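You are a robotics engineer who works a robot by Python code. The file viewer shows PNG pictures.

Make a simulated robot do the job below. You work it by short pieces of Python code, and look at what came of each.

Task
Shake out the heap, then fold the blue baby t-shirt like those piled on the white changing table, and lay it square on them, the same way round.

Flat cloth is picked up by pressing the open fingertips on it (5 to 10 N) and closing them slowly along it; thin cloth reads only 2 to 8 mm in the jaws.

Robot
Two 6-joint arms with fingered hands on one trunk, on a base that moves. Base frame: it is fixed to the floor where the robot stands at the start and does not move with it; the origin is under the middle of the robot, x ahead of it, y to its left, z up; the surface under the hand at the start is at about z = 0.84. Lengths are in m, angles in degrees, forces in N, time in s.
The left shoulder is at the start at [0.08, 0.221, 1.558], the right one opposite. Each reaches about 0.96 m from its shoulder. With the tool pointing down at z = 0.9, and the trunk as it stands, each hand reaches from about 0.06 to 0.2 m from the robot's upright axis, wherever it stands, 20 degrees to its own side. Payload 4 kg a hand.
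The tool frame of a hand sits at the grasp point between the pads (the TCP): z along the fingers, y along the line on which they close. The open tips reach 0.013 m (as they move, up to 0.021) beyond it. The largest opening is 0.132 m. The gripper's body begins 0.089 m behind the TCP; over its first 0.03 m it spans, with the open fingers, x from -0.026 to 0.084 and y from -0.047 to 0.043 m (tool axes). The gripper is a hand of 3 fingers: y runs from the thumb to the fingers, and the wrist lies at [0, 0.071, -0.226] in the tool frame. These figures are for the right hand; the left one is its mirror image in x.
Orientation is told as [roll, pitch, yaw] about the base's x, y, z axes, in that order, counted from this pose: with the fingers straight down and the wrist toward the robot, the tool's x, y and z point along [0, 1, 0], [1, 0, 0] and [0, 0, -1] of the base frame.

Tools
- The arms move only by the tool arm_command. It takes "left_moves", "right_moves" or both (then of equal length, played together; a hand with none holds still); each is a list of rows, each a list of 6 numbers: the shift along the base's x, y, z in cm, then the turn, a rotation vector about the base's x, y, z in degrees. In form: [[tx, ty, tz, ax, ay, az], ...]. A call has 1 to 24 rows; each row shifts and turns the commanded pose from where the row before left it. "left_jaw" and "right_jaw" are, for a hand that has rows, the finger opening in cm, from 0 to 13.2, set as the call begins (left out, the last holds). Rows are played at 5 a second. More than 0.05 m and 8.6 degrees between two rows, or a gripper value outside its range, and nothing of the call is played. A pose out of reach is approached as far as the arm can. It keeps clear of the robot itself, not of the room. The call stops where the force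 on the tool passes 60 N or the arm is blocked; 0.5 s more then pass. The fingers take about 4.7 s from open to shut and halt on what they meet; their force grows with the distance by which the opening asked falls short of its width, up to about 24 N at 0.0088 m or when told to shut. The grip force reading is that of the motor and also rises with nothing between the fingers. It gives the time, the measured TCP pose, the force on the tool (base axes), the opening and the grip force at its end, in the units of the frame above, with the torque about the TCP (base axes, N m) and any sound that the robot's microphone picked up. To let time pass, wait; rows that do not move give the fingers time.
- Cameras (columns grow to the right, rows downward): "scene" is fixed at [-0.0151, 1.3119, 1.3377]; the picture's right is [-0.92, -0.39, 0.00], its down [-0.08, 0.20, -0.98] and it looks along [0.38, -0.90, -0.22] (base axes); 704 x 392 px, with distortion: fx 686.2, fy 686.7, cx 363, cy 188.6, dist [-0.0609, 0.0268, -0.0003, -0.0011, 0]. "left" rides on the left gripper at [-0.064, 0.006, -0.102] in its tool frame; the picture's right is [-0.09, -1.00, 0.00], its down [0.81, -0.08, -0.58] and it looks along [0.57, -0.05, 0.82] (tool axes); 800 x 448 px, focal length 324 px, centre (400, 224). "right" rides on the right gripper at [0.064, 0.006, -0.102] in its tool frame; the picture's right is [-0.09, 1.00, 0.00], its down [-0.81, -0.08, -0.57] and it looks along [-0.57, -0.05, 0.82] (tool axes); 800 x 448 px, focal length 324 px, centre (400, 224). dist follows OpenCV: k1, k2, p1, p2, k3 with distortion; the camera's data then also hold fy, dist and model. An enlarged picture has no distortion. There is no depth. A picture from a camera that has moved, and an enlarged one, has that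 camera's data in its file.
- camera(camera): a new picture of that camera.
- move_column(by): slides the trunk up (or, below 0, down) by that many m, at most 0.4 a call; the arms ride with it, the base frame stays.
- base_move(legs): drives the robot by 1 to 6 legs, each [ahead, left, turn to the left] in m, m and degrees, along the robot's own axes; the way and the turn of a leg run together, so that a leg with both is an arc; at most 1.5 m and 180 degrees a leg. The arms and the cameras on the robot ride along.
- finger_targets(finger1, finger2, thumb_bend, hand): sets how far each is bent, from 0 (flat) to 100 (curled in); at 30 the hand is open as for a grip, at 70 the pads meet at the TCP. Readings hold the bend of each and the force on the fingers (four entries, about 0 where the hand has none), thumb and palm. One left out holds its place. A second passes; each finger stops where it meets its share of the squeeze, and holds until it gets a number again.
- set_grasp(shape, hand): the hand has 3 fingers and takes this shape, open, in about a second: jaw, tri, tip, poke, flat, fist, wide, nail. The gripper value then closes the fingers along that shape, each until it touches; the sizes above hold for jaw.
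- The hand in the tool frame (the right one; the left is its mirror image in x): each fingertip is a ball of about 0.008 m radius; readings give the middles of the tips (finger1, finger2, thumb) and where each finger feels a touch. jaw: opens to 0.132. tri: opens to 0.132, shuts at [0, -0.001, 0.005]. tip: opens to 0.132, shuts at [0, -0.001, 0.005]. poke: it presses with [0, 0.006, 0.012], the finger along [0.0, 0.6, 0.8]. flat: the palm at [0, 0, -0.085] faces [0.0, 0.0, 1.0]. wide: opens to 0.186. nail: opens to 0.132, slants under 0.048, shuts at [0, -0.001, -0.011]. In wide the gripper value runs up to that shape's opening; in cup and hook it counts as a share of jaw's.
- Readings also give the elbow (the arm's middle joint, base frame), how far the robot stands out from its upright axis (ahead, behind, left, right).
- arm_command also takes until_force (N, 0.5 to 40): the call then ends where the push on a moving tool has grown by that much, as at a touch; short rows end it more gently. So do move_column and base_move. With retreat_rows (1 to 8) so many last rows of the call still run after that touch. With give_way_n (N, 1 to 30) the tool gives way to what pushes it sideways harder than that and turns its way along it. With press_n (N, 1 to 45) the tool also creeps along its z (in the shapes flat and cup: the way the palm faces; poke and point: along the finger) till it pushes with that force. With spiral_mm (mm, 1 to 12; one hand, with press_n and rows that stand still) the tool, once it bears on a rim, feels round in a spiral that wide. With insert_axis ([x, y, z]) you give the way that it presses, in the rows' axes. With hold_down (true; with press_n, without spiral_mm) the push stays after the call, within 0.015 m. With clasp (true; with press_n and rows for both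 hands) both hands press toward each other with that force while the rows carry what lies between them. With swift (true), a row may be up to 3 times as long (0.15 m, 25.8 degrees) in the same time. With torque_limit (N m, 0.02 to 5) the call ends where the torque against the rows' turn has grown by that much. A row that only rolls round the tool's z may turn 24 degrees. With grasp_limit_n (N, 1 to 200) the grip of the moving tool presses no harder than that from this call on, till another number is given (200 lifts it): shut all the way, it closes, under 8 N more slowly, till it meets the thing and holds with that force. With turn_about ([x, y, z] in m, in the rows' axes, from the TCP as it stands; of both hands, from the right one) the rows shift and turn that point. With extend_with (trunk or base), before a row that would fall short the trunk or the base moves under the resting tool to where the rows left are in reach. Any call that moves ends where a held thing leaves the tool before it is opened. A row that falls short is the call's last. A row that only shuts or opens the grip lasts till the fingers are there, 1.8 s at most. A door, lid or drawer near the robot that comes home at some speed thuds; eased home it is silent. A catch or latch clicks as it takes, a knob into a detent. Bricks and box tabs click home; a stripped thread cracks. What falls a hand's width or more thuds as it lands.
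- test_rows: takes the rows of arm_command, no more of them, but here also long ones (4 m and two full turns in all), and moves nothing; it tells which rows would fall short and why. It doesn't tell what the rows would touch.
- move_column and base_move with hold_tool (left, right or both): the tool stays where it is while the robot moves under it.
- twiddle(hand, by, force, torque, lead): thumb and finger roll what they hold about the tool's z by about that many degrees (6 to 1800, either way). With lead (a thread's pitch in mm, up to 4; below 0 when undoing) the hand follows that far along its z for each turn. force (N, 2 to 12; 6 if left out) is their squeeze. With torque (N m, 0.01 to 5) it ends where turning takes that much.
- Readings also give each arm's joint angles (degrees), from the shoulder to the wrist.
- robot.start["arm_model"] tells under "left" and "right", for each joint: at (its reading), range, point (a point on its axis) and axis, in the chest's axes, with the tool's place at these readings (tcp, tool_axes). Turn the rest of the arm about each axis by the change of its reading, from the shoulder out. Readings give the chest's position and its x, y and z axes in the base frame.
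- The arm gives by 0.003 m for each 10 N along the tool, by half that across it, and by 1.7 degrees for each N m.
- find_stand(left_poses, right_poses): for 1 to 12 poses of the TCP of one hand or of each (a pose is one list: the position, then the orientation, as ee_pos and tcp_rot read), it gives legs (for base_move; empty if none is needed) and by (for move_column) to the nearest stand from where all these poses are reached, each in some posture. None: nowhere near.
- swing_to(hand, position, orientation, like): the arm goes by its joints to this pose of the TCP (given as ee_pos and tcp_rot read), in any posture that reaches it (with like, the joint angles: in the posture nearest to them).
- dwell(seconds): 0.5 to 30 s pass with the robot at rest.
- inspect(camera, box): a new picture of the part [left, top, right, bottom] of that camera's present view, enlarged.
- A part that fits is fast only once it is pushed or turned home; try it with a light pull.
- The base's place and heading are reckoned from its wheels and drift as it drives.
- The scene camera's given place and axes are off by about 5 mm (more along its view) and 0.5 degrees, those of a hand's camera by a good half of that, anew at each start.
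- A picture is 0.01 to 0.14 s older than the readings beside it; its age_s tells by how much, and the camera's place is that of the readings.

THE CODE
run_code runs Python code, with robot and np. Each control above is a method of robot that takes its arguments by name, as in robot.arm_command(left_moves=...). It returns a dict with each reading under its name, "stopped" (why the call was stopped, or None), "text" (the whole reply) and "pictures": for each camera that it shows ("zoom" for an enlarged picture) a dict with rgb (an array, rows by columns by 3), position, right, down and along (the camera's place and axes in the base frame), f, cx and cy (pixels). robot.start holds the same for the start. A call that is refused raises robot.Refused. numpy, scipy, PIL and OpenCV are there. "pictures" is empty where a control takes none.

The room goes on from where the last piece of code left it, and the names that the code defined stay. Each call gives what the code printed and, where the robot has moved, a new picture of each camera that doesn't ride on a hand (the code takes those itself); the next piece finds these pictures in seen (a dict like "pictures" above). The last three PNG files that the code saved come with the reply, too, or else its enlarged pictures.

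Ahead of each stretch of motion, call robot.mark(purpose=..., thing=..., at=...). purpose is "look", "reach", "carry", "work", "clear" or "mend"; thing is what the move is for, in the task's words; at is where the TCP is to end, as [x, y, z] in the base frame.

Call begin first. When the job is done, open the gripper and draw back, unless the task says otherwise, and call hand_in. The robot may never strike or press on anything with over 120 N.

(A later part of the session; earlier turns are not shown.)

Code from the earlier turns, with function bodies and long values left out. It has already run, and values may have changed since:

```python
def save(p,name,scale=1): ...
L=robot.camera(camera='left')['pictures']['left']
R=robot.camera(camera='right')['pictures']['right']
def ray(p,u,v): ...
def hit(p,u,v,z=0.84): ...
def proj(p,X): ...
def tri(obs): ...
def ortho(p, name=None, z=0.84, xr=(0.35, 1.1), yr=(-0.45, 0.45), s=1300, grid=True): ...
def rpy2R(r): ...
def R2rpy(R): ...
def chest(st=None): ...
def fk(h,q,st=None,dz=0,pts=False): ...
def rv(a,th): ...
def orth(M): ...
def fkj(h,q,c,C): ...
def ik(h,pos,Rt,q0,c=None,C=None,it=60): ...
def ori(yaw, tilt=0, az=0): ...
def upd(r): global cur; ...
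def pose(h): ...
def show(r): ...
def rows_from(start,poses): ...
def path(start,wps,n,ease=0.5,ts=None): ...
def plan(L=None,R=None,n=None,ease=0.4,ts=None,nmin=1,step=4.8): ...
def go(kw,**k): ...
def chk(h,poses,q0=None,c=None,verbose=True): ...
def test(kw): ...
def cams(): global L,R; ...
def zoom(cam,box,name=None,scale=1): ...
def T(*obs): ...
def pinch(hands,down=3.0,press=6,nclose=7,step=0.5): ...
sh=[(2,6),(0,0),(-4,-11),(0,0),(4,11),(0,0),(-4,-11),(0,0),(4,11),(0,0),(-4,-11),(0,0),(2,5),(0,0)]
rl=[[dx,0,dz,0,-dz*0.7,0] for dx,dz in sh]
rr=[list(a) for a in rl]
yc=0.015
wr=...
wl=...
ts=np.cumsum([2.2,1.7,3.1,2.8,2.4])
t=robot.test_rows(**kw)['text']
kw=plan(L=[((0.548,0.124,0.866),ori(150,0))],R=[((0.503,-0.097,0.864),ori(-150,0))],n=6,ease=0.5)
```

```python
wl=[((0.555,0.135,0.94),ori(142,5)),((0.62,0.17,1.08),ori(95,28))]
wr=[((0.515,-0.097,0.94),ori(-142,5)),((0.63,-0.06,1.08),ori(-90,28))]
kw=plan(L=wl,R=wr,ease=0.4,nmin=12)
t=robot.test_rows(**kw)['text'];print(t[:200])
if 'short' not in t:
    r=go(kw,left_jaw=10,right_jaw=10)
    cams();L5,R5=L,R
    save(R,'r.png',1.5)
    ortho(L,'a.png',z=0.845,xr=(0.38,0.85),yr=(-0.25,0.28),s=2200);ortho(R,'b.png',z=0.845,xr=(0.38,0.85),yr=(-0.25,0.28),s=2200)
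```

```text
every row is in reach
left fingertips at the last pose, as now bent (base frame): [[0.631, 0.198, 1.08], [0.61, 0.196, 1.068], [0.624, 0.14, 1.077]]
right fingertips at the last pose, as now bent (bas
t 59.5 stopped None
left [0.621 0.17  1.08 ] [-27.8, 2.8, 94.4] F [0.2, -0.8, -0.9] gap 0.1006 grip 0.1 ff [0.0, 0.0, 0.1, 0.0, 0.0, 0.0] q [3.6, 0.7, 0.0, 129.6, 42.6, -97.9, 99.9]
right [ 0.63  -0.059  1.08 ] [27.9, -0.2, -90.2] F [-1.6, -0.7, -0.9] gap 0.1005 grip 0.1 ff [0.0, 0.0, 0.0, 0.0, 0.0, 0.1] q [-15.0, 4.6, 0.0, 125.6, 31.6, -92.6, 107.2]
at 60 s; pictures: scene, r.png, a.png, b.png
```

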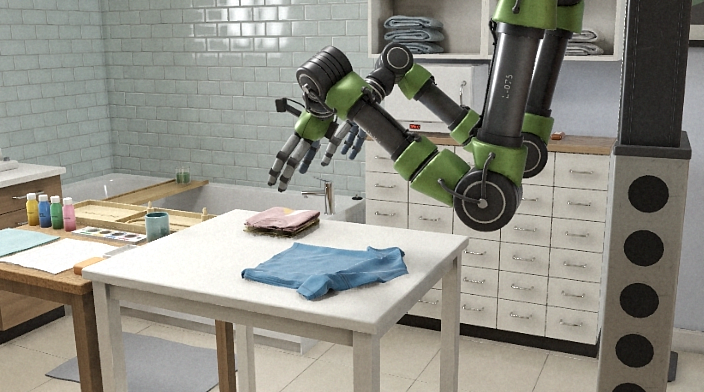

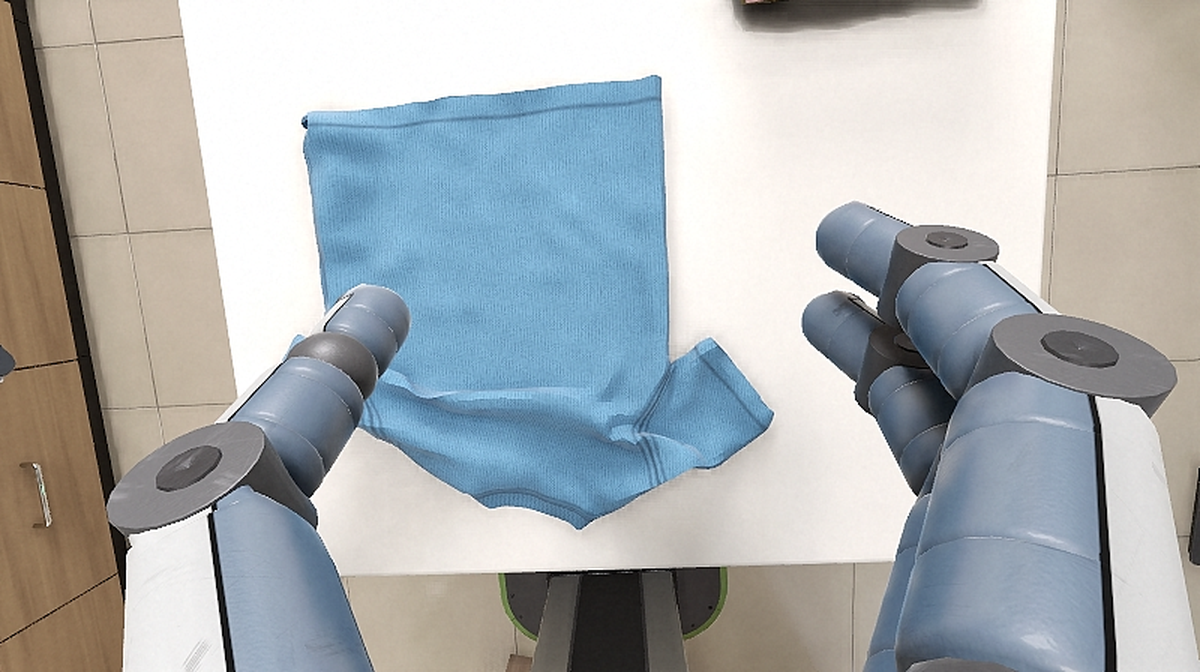

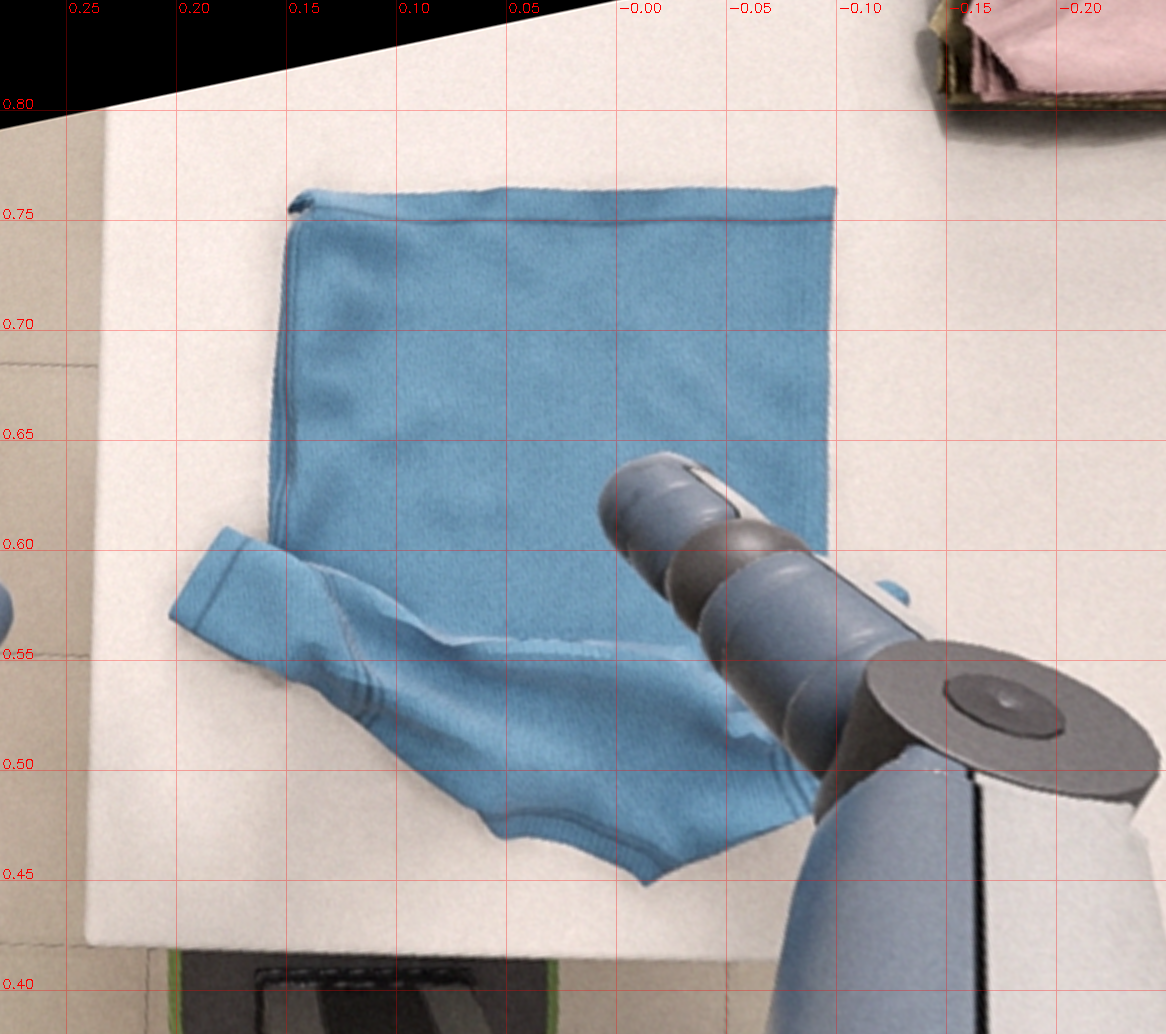

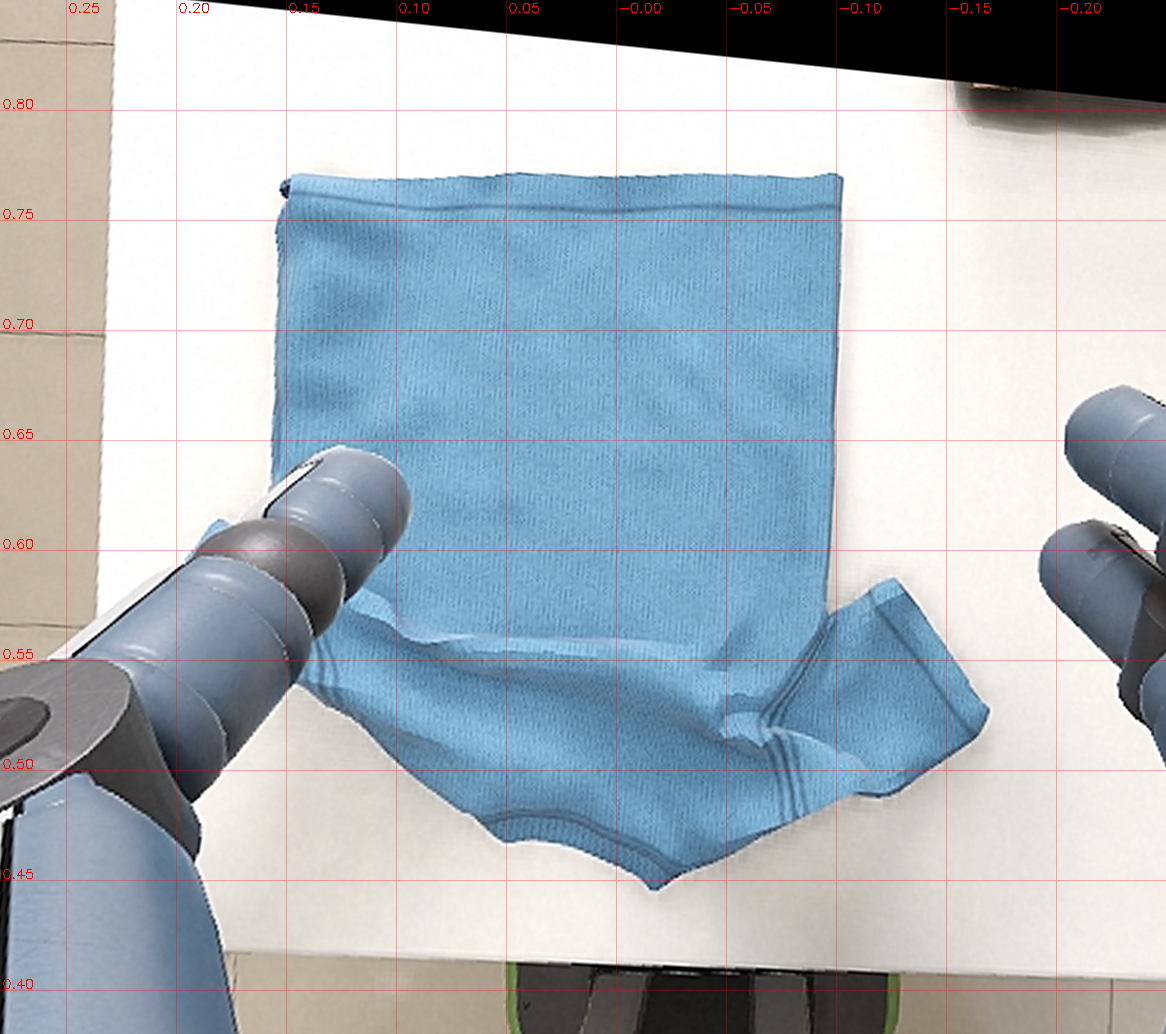

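```python
print(proj(L,[[0.62,0.22,0.845],[0.44,0.0,0.845],[0.77,0.15,0.845]]))
ZL5=zoom('left',[340,205,560,395],'a.png',2)
ZS7=zoom('scene',[285,245,415,305],'b.png',2.2)
ZS8=zoom('scene',[236,250,316,295],'c.png',2)
```

```text
[[333.552 182.077]
 [496.412 359.152]
 [420.631  49.203]]
at 60 s; pictures: a.png, b.png, c.png
```

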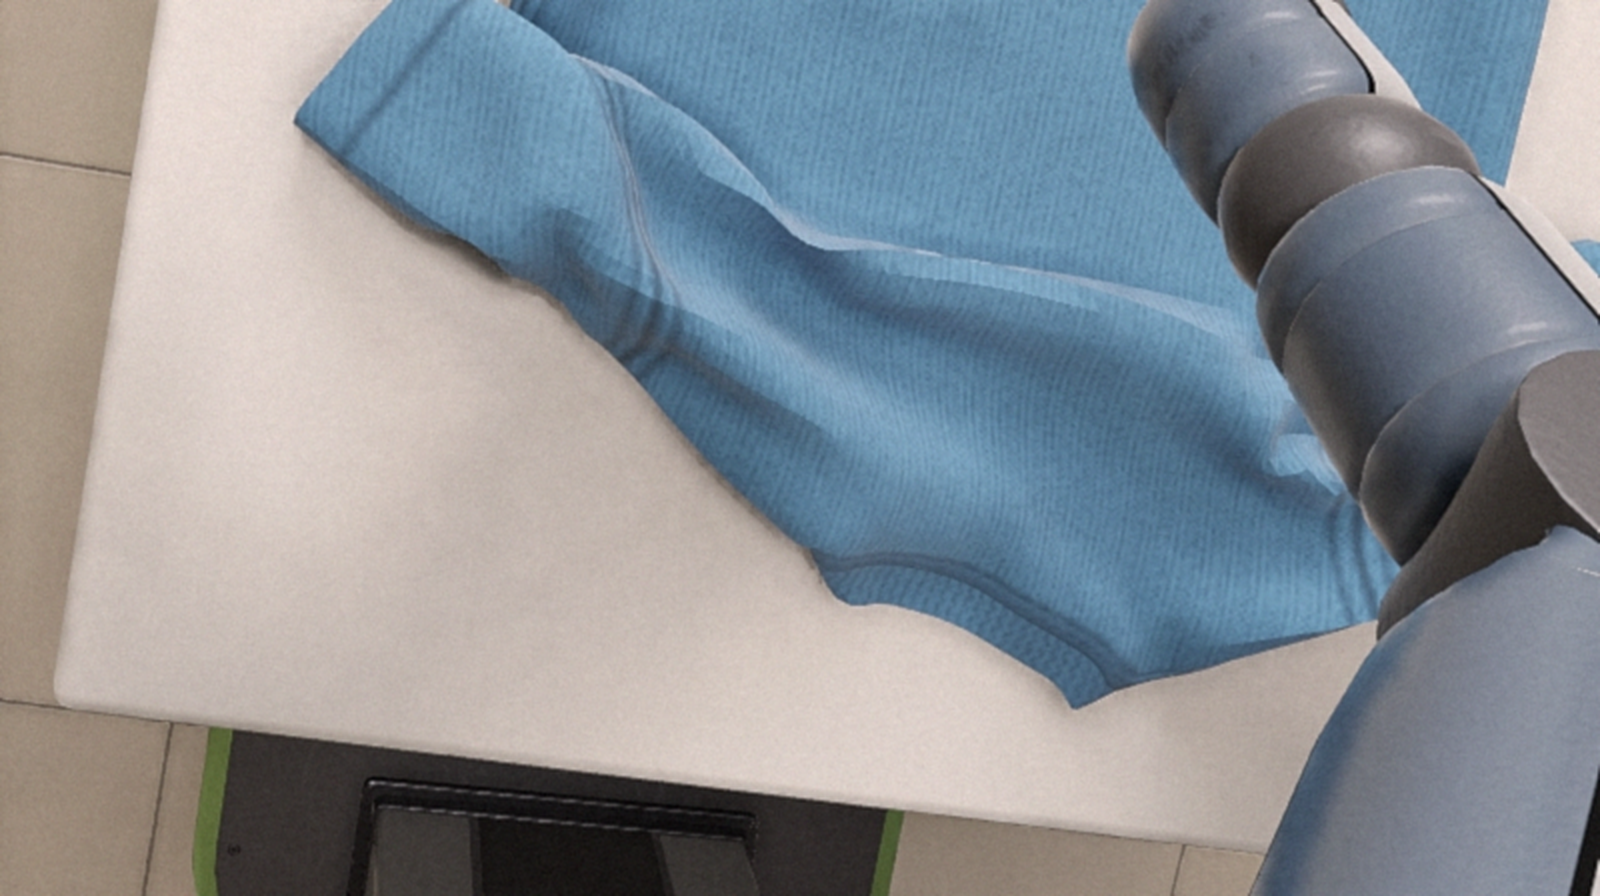

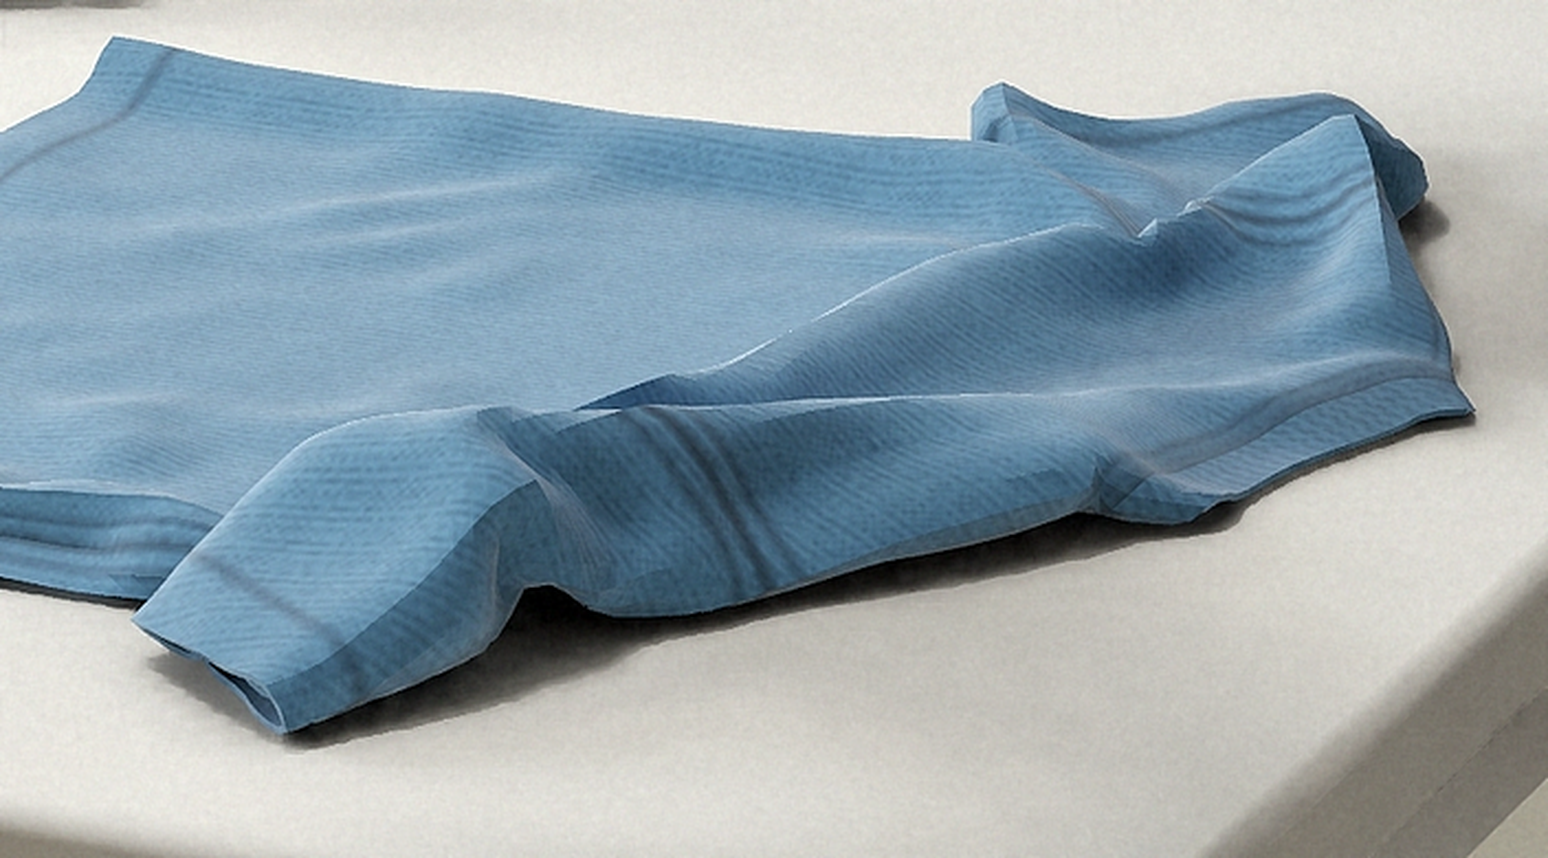

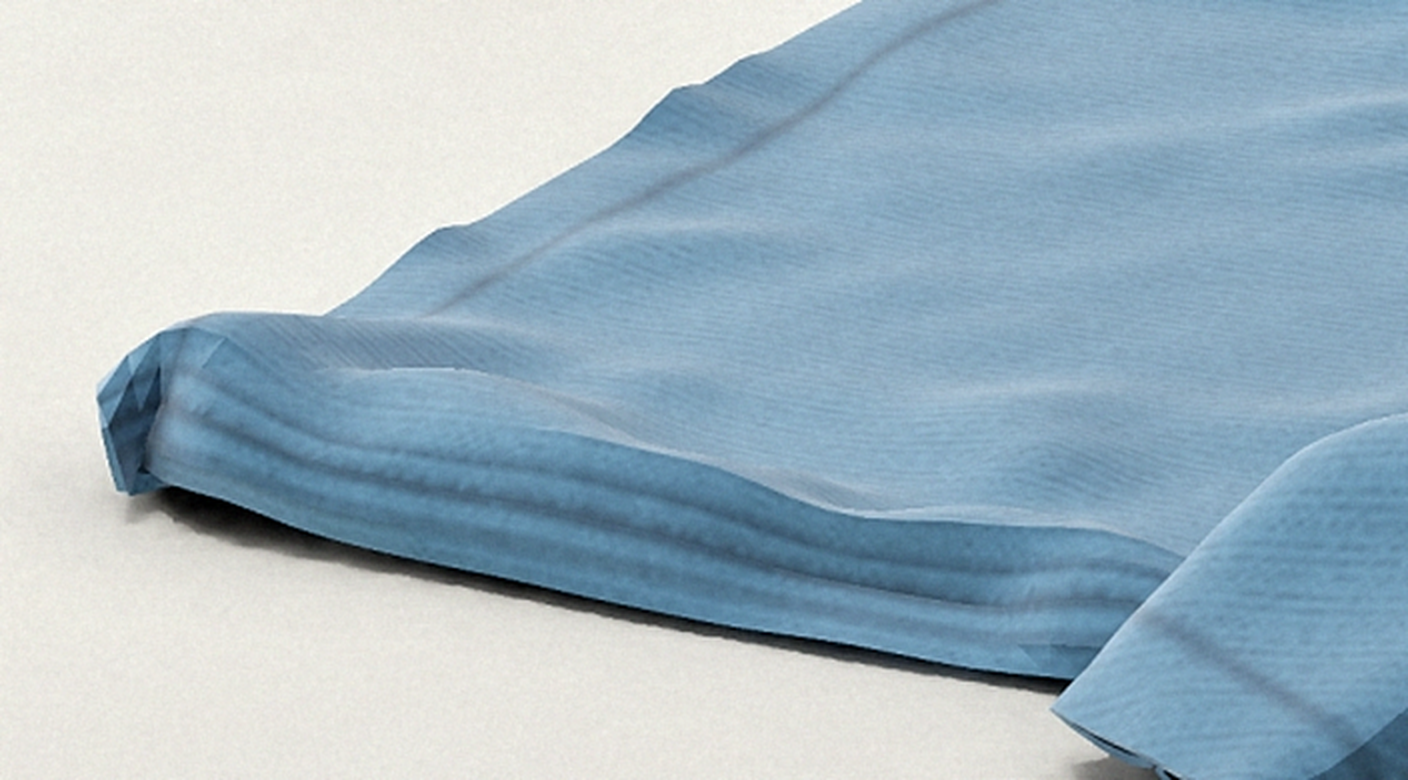

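```python
wl=[((0.555,0.115,0.94),ori(78,7)),((0.537,0.10,0.872),ori(72,0))]
wr=[((0.51,-0.052,0.94),ori(-82,7)),((0.482,-0.047,0.872),ori(-78,0))]
kw=plan(L=wl,R=wr,ease=0.5,nmin=13)
t=robot.test_rows(**kw)['text'];print(t[:400])
o=chk('left',path(pose('left'),wl,5));o=chk('right',path(pose('right'),wr,5))
if 'short' not in t:
    robot.mark(purpose='reach',thing='blue baby t-shirt, shoulders',at=[0.537,0.10,0.855])
    r=go(kw,left_jaw=3.6,right_jaw=3.6)
    r=go(dict(left_moves=[[0,0,0,0,0,0]]*6,right_moves=[[0,0,0,0,0,0]]*6),press_n=4)
    cams();save(L,'l.png',1.2);save(R,'r.png',1.2)
    zoom('scene',[220,200,430,318],'z.png',2.2)
```

```text
every row is in reach
left fingertips at the last pose, as now bent (base frame): [[0.566, 0.151, 0.866], [0.543, 0.159, 0.867], [0.518, 0.044, 0.867]]
right fingertips at the last pose, as now bent (base frame): [[0.506, -0.101, 0.867], [0.482, -0.106, 0.867], [0.469, 0.011, 0.868]]
left
[[   1.5   -0.1  126.5   42.1  -99.6   98.9    0. ]
 [  -1.6   -1.2  121.5   41.5 -101.9   97.1    0. ]
 [  -4.9   -1.2  113.5   40.7 -103.8   94.5    0. ]
 [  -7.    -0.6  104.8   40.6 -103.6   90.9    0. ]
 [  -8.     0.5   97.9   40.5 -102.9   87.9    0. ]]
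right
[[-15.3   1.8 125.2  33.  -93.9 107.4   0. ]
 [-16.2  -2.5 123.8  34.9 -95.  107.3   0. ]
 [-17.1  -5.8 119.   36.9 -95.  106.    0. ]
 [-17.7  -7.1 112.1  38.7 -94.  103.2   0. ]
 [-18.1  -7.  105.8  39.8 -92.9 100.4   0. ]]
t 62.8 stopped None
left [0.536 0.099 0.872] [-0.1, -0.3, 72.0] F [0.1, -0.1, 0.3] gap 0.0354 grip 0.0 ff [0.1, 0.1, 0.0, 0.0, 0.0, 0.0] q [-8.4, -0.3, 0.0, 99.2, 40.2, -102.7, 88.1]
right [ 0.482 -0.048  0.872] [0.1, 0.3, -77.8] F [0.1, -0.1, 0.3] gap 0.0355 grip 0.0 ff [0.1, 0.0, 0.0, 0.0, 0.0, 0.0] q [-18.1, -7.6, 0.0, 106.6, 40.0, -93.0, 100.1]
t 64.6 stopped None
left [0.537 0.1   0.864] [-0.2, -0.3, 72.0] F [0.2, -0.2, 0.6] gap 0.0354 grip 0.1 ff [0.0, 0.0, 0.0, 0.0, 0.0, 0.1] q [-8.3, -0.3, 0.0, 97.8, 40.0, -101.7, 87.2]
right [ 0.482 -0.047  0.864] [0.1, 0.2, -77.8] F [-0.1, -0.1, -0.1] gap 0.0355 grip 0.1 ff [0.0, 0.0, 0.0, 0.0, 0.0, 0.1] q [-18.2, -7.6, 0.0, 105.2, 40.0, -91.8, 99.3]
at 65 s; pictures: scene, l.png, r.png, z.png
```

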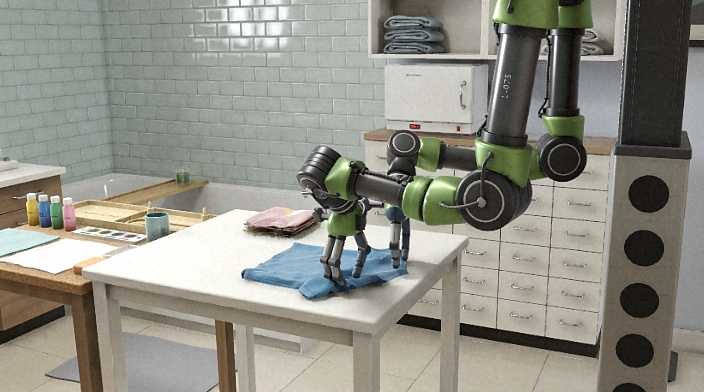

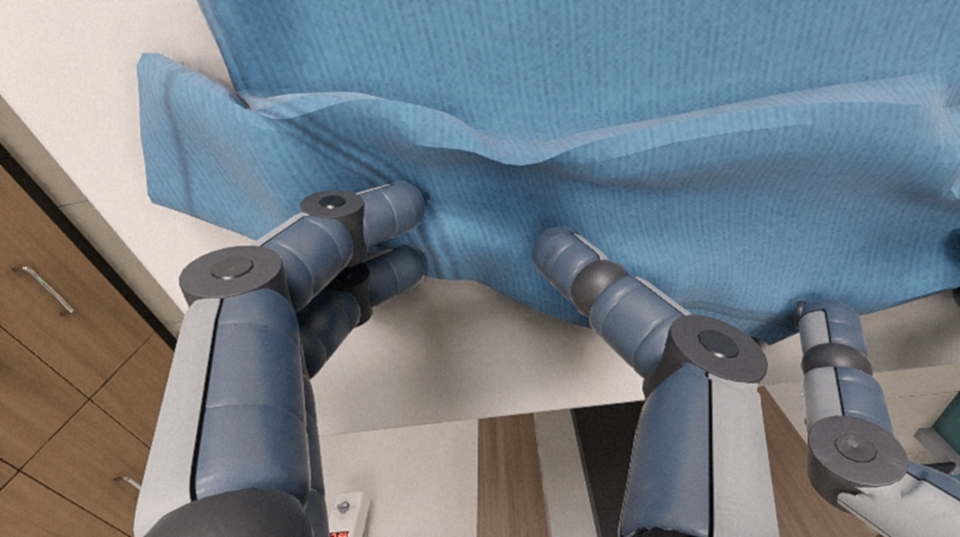

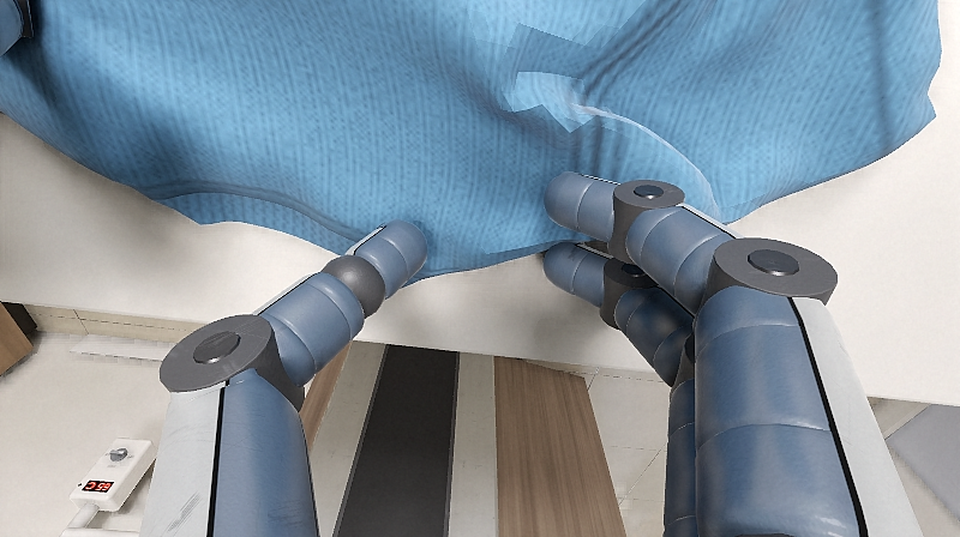

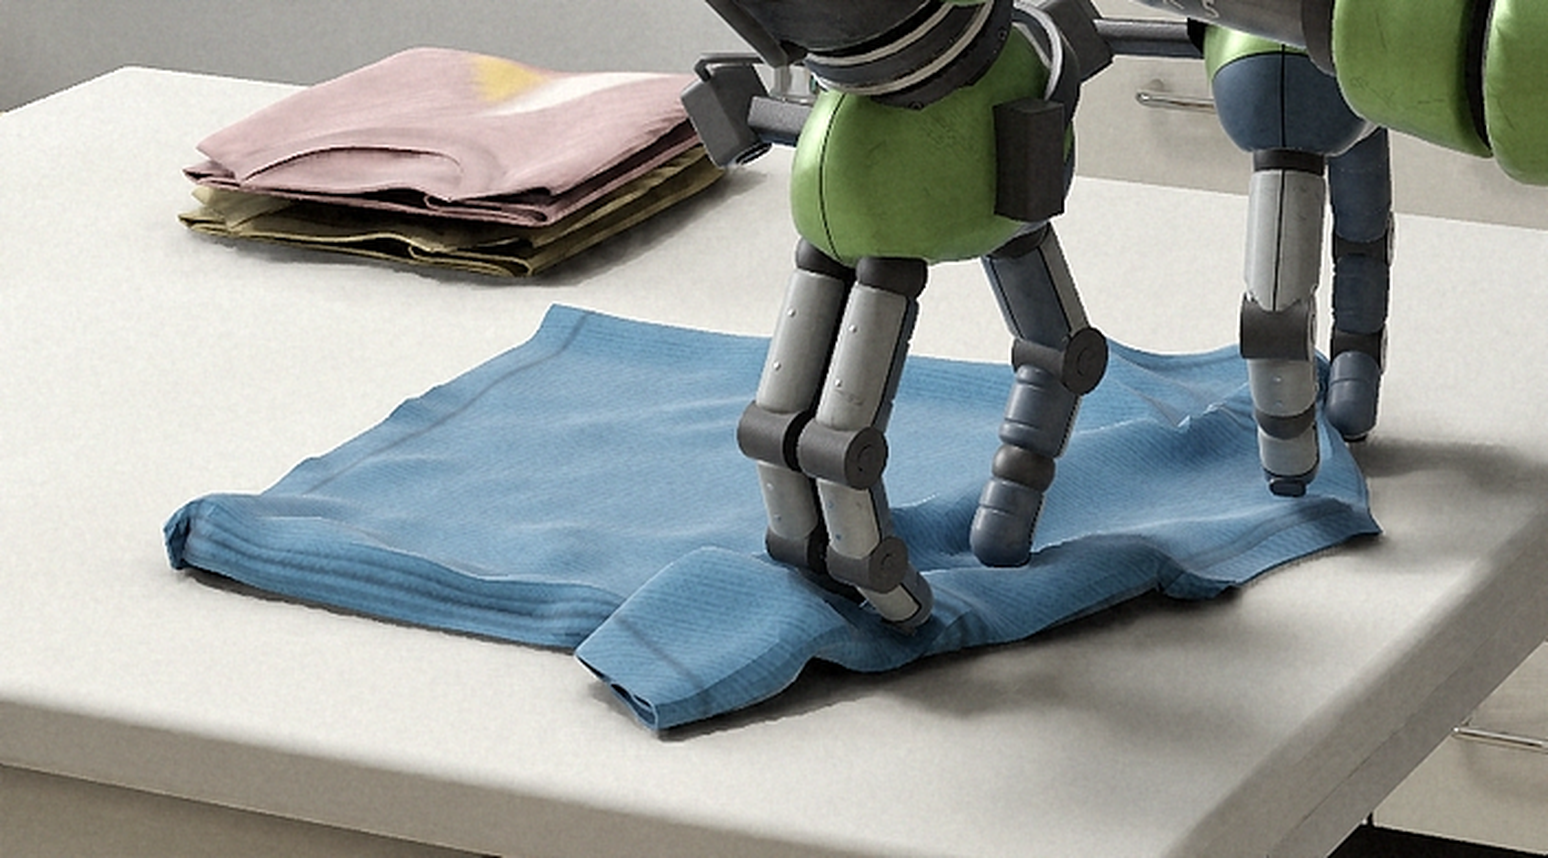

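```python
robot.mark(purpose='work',thing='blue baby t-shirt: smooth the shoulders',at=[0.470,0.138,0.855])
r=go(dict(left_moves=[[0,0,-0.35,0,0,0]]*3,right_moves=[[0,0,-0.35,0,0,0]]*3),until_force=3.5)
r=go(dict(left_moves=[[0,0,0,0,0,0]]*2,right_moves=[[0,0,0,0,0,0]]*2),press_n=4)
pl,Ql=pose('left');pr,Qr=pose('right')
kw=plan(L=[((0.474,0.136,pl[2]),ori(90,0))],R=[((0.460,-0.046,pr[2]),ori(-80,0))],n=11,ease=0.5)
r=go(kw,press_n=4)
cams();save(L,'l.png',1.2);save(R,'r.png',1.2)
zoom('scene',[220,200,430,318],'z.png',2.2);
```

```text
t 66.1 stopped stopped in row 3 (left hand): the force on the tool changed by as much as was asked; the commanded pose now lies on the row's line, as far along as the tool got
left [0.536 0.099 0.858] [-0.2, -0.4, 72.0] F [-0.1, 0.2, 1.5] gap 0.0355 grip 0.0 ff [0.1, 0.0, 0.0, 0.1, 0.0, 0.1] q [-8.4, -0.4, 0.0, 96.9, 39.8, -100.9, 86.7]
right [ 0.482 -0.047  0.857] [0.1, 0.2, -77.8] F [0.3, 0.1, -0.1] gap 0.0359 grip 0.2 ff [0.0, 0.0, 0.0, 0.1, 0.0, 0.1] q [-18.1, -7.7, 0.0, 104.1, 40.0, -90.9, 98.5]
t 67.1 stopped None
left [0.536 0.1   0.857] [-0.2, -0.3, 72.0] F [0.9, -0.9, 3.0] gap 0.0366 grip 0.0 ff [0.0, 0.1, 0.0, 0.0, 0.0, 0.0] q [-8.3, -0.4, 0.0, 96.7, 39.9, -100.8, 86.4]
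right [ 0.482 -0.048  0.855] [0.2, 0.3, -77.8] F [-1.0, -0.3, 5.2] gap 0.036 grip 0.0 ff [0.0, 0.0, 0.0, 0.0, 0.1, 0.0] q [-18.0, -7.6, 0.0, 103.8, 40.0, -90.7, 98.2]
t 70.0 stopped None
left [0.475 0.135 0.857] [0.1, 0.2, 89.8] F [1.3, -3.7, 3.9] gap 0.0367 grip 0.1 ff [0.0, 0.1, 0.1, 0.0, 0.0, 0.0] q [-2.7, -13.2, 0.0, 109.1, 40.2, -92.9, 95.8]
right [ 0.461 -0.045  0.856] [0.2, 0.1, -80.0] F [0.6, 2.1, 3.3] gap 0.0362 grip 0.1 ff [0.0, 0.0, 0.1, 0.0, 0.1, 0.0] q [-19.9, -11.0, 0.0, 106.9, 39.4, -88.0, 101.2]
at 70 s; pictures: scene, l.png, r.png, z.png
```

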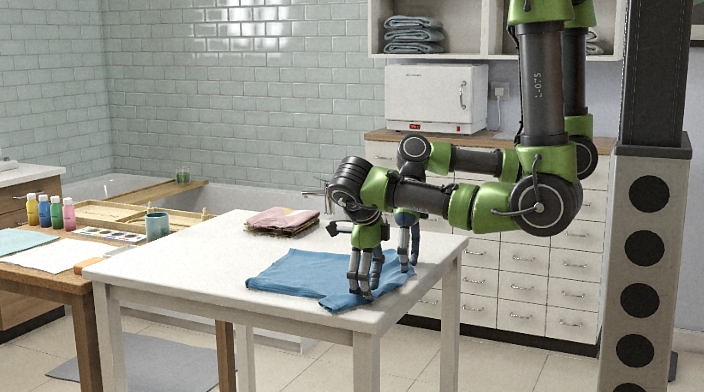

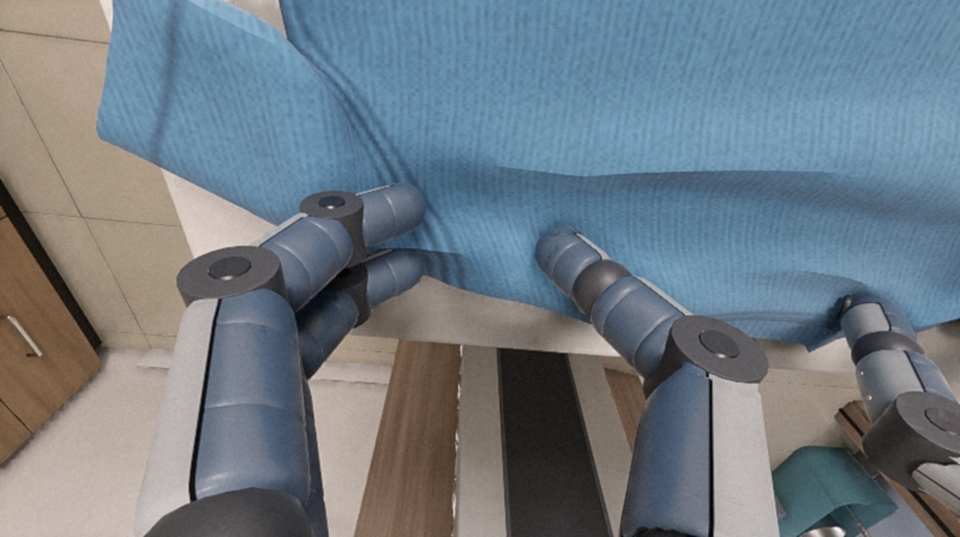

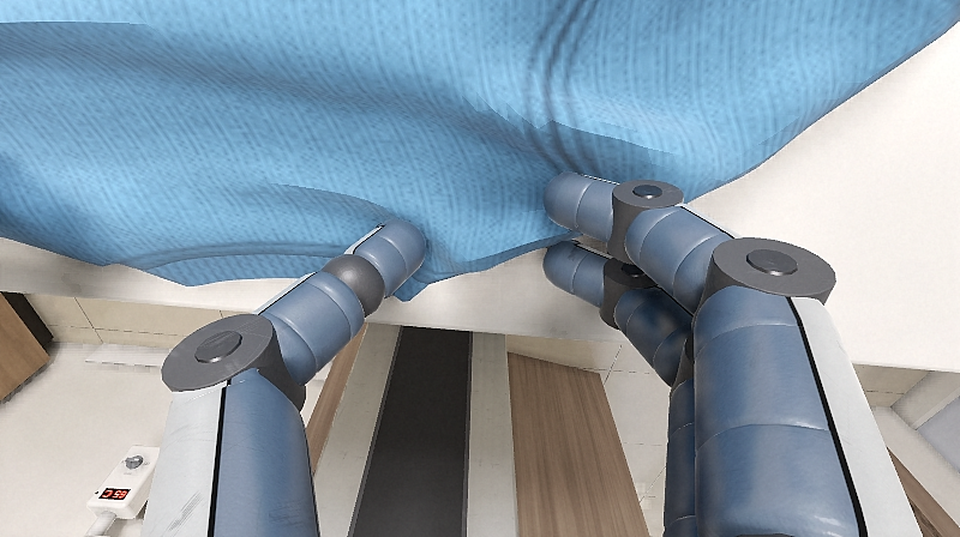

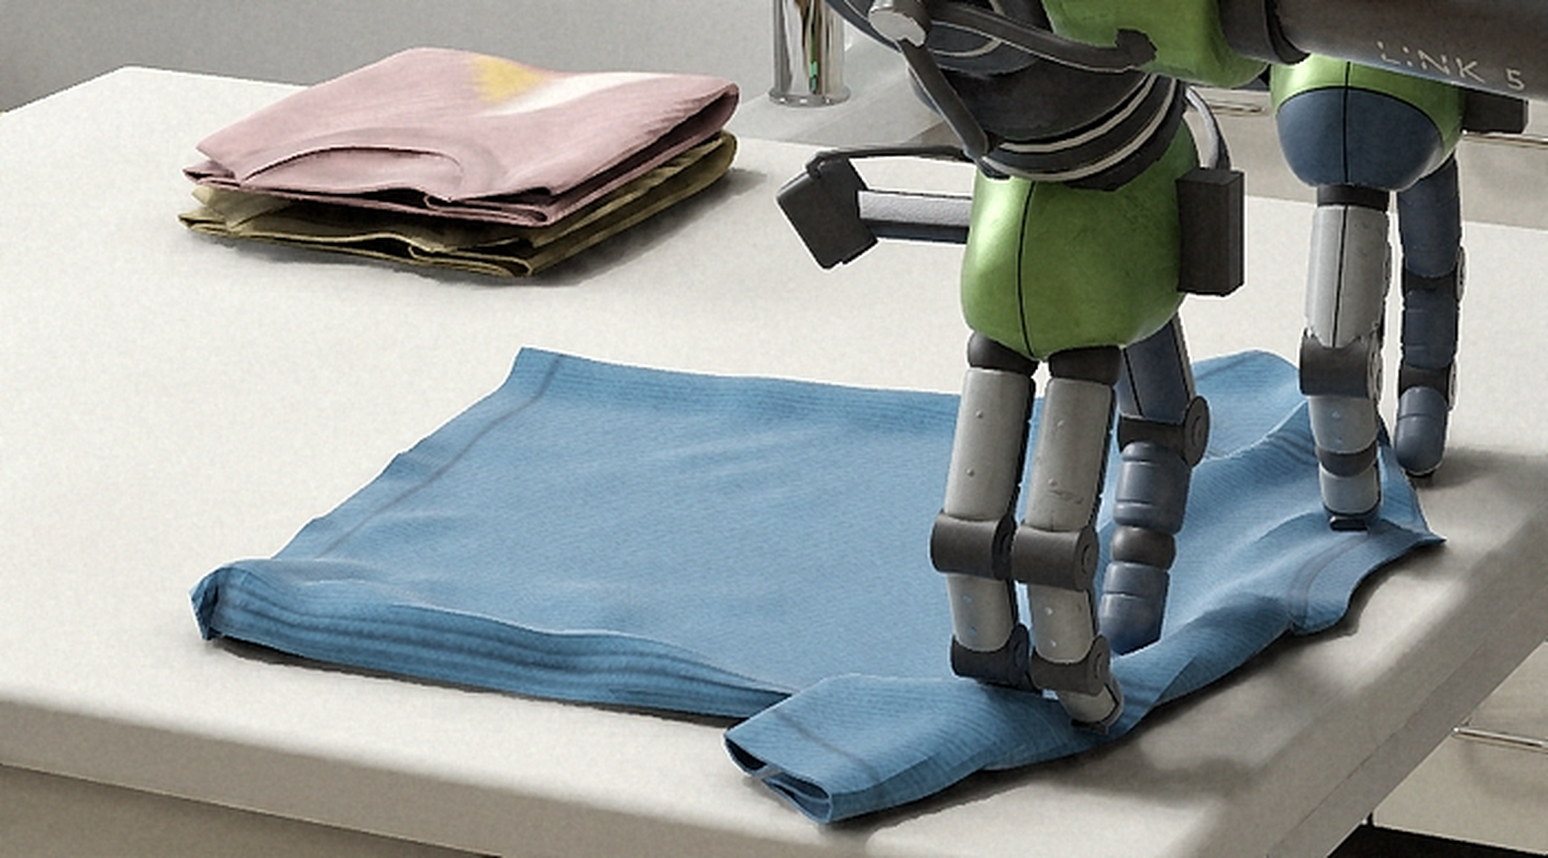

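```python
wl=[((0.48,0.135,0.90),ori(90,2)),((0.55,0.125,1.01),ori(90,18)),((0.63,0.10,1.07),ori(90,27))]
wr=[((0.465,-0.048,0.90),ori(-82,2)),((0.51,-0.08,0.99),ori(-90,17)),((0.57,-0.11,1.05),ori(-97,27))]
kw=plan(L=wl,R=wr,ease=0.4,nmin=11)
t=robot.test_rows(**kw)['text'];print(t[:200])
if 'short' not in t:
    robot.mark(purpose='reach',thing='blue baby t-shirt, right hem corner and cuff',at=[0.75,-0.07,0.86])
    r=go(kw,left_jaw=9,right_jaw=9)
    cams();L6,R6=L,R
    ortho(L,'a.png',z=0.845,xr=(0.38,0.85),yr=(-0.25,0.28),s=2200);ortho(R,'b.png',z=0.845,xr=(0.38,0.85),yr=(-0.25,0.28),s=2200)
    zoom('scene',[220,200,430,318],'z.png',2.2)
```

```text
every row is in reach
left fingertips at the last pose, as now bent (base frame): [[0.642, 0.127, 1.069], [0.621, 0.127, 1.059], [0.631, 0.073, 1.065]]
right fingertips at the last pose, as now bent (
t 73.1 stopped None
left [0.63  0.101 1.069] [-27.0, -0.1, 90.0] F [0.2, 0.3, -1.3] gap 0.0898 grip 0.0 ff [0.0, 0.1, 0.0, 0.1, 0.1, 0.0] q [-8.2, 3.1, 0.0, 125.6, 35.9, -94.9, 102.5]
right [ 0.569 -0.111  1.049] [26.5, 3.0, -96.3] F [-1.5, -0.4, -1.1] gap 0.0911 grip 0.1 ff [0.0, 0.0, 0.0, 0.0, 0.1, 0.0] q [-8.3, -9.0, 0.0, 133.9, 34.8, -87.8, 105.9]
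at 73 s; pictures: scene, a.png, b.png, z.png
```

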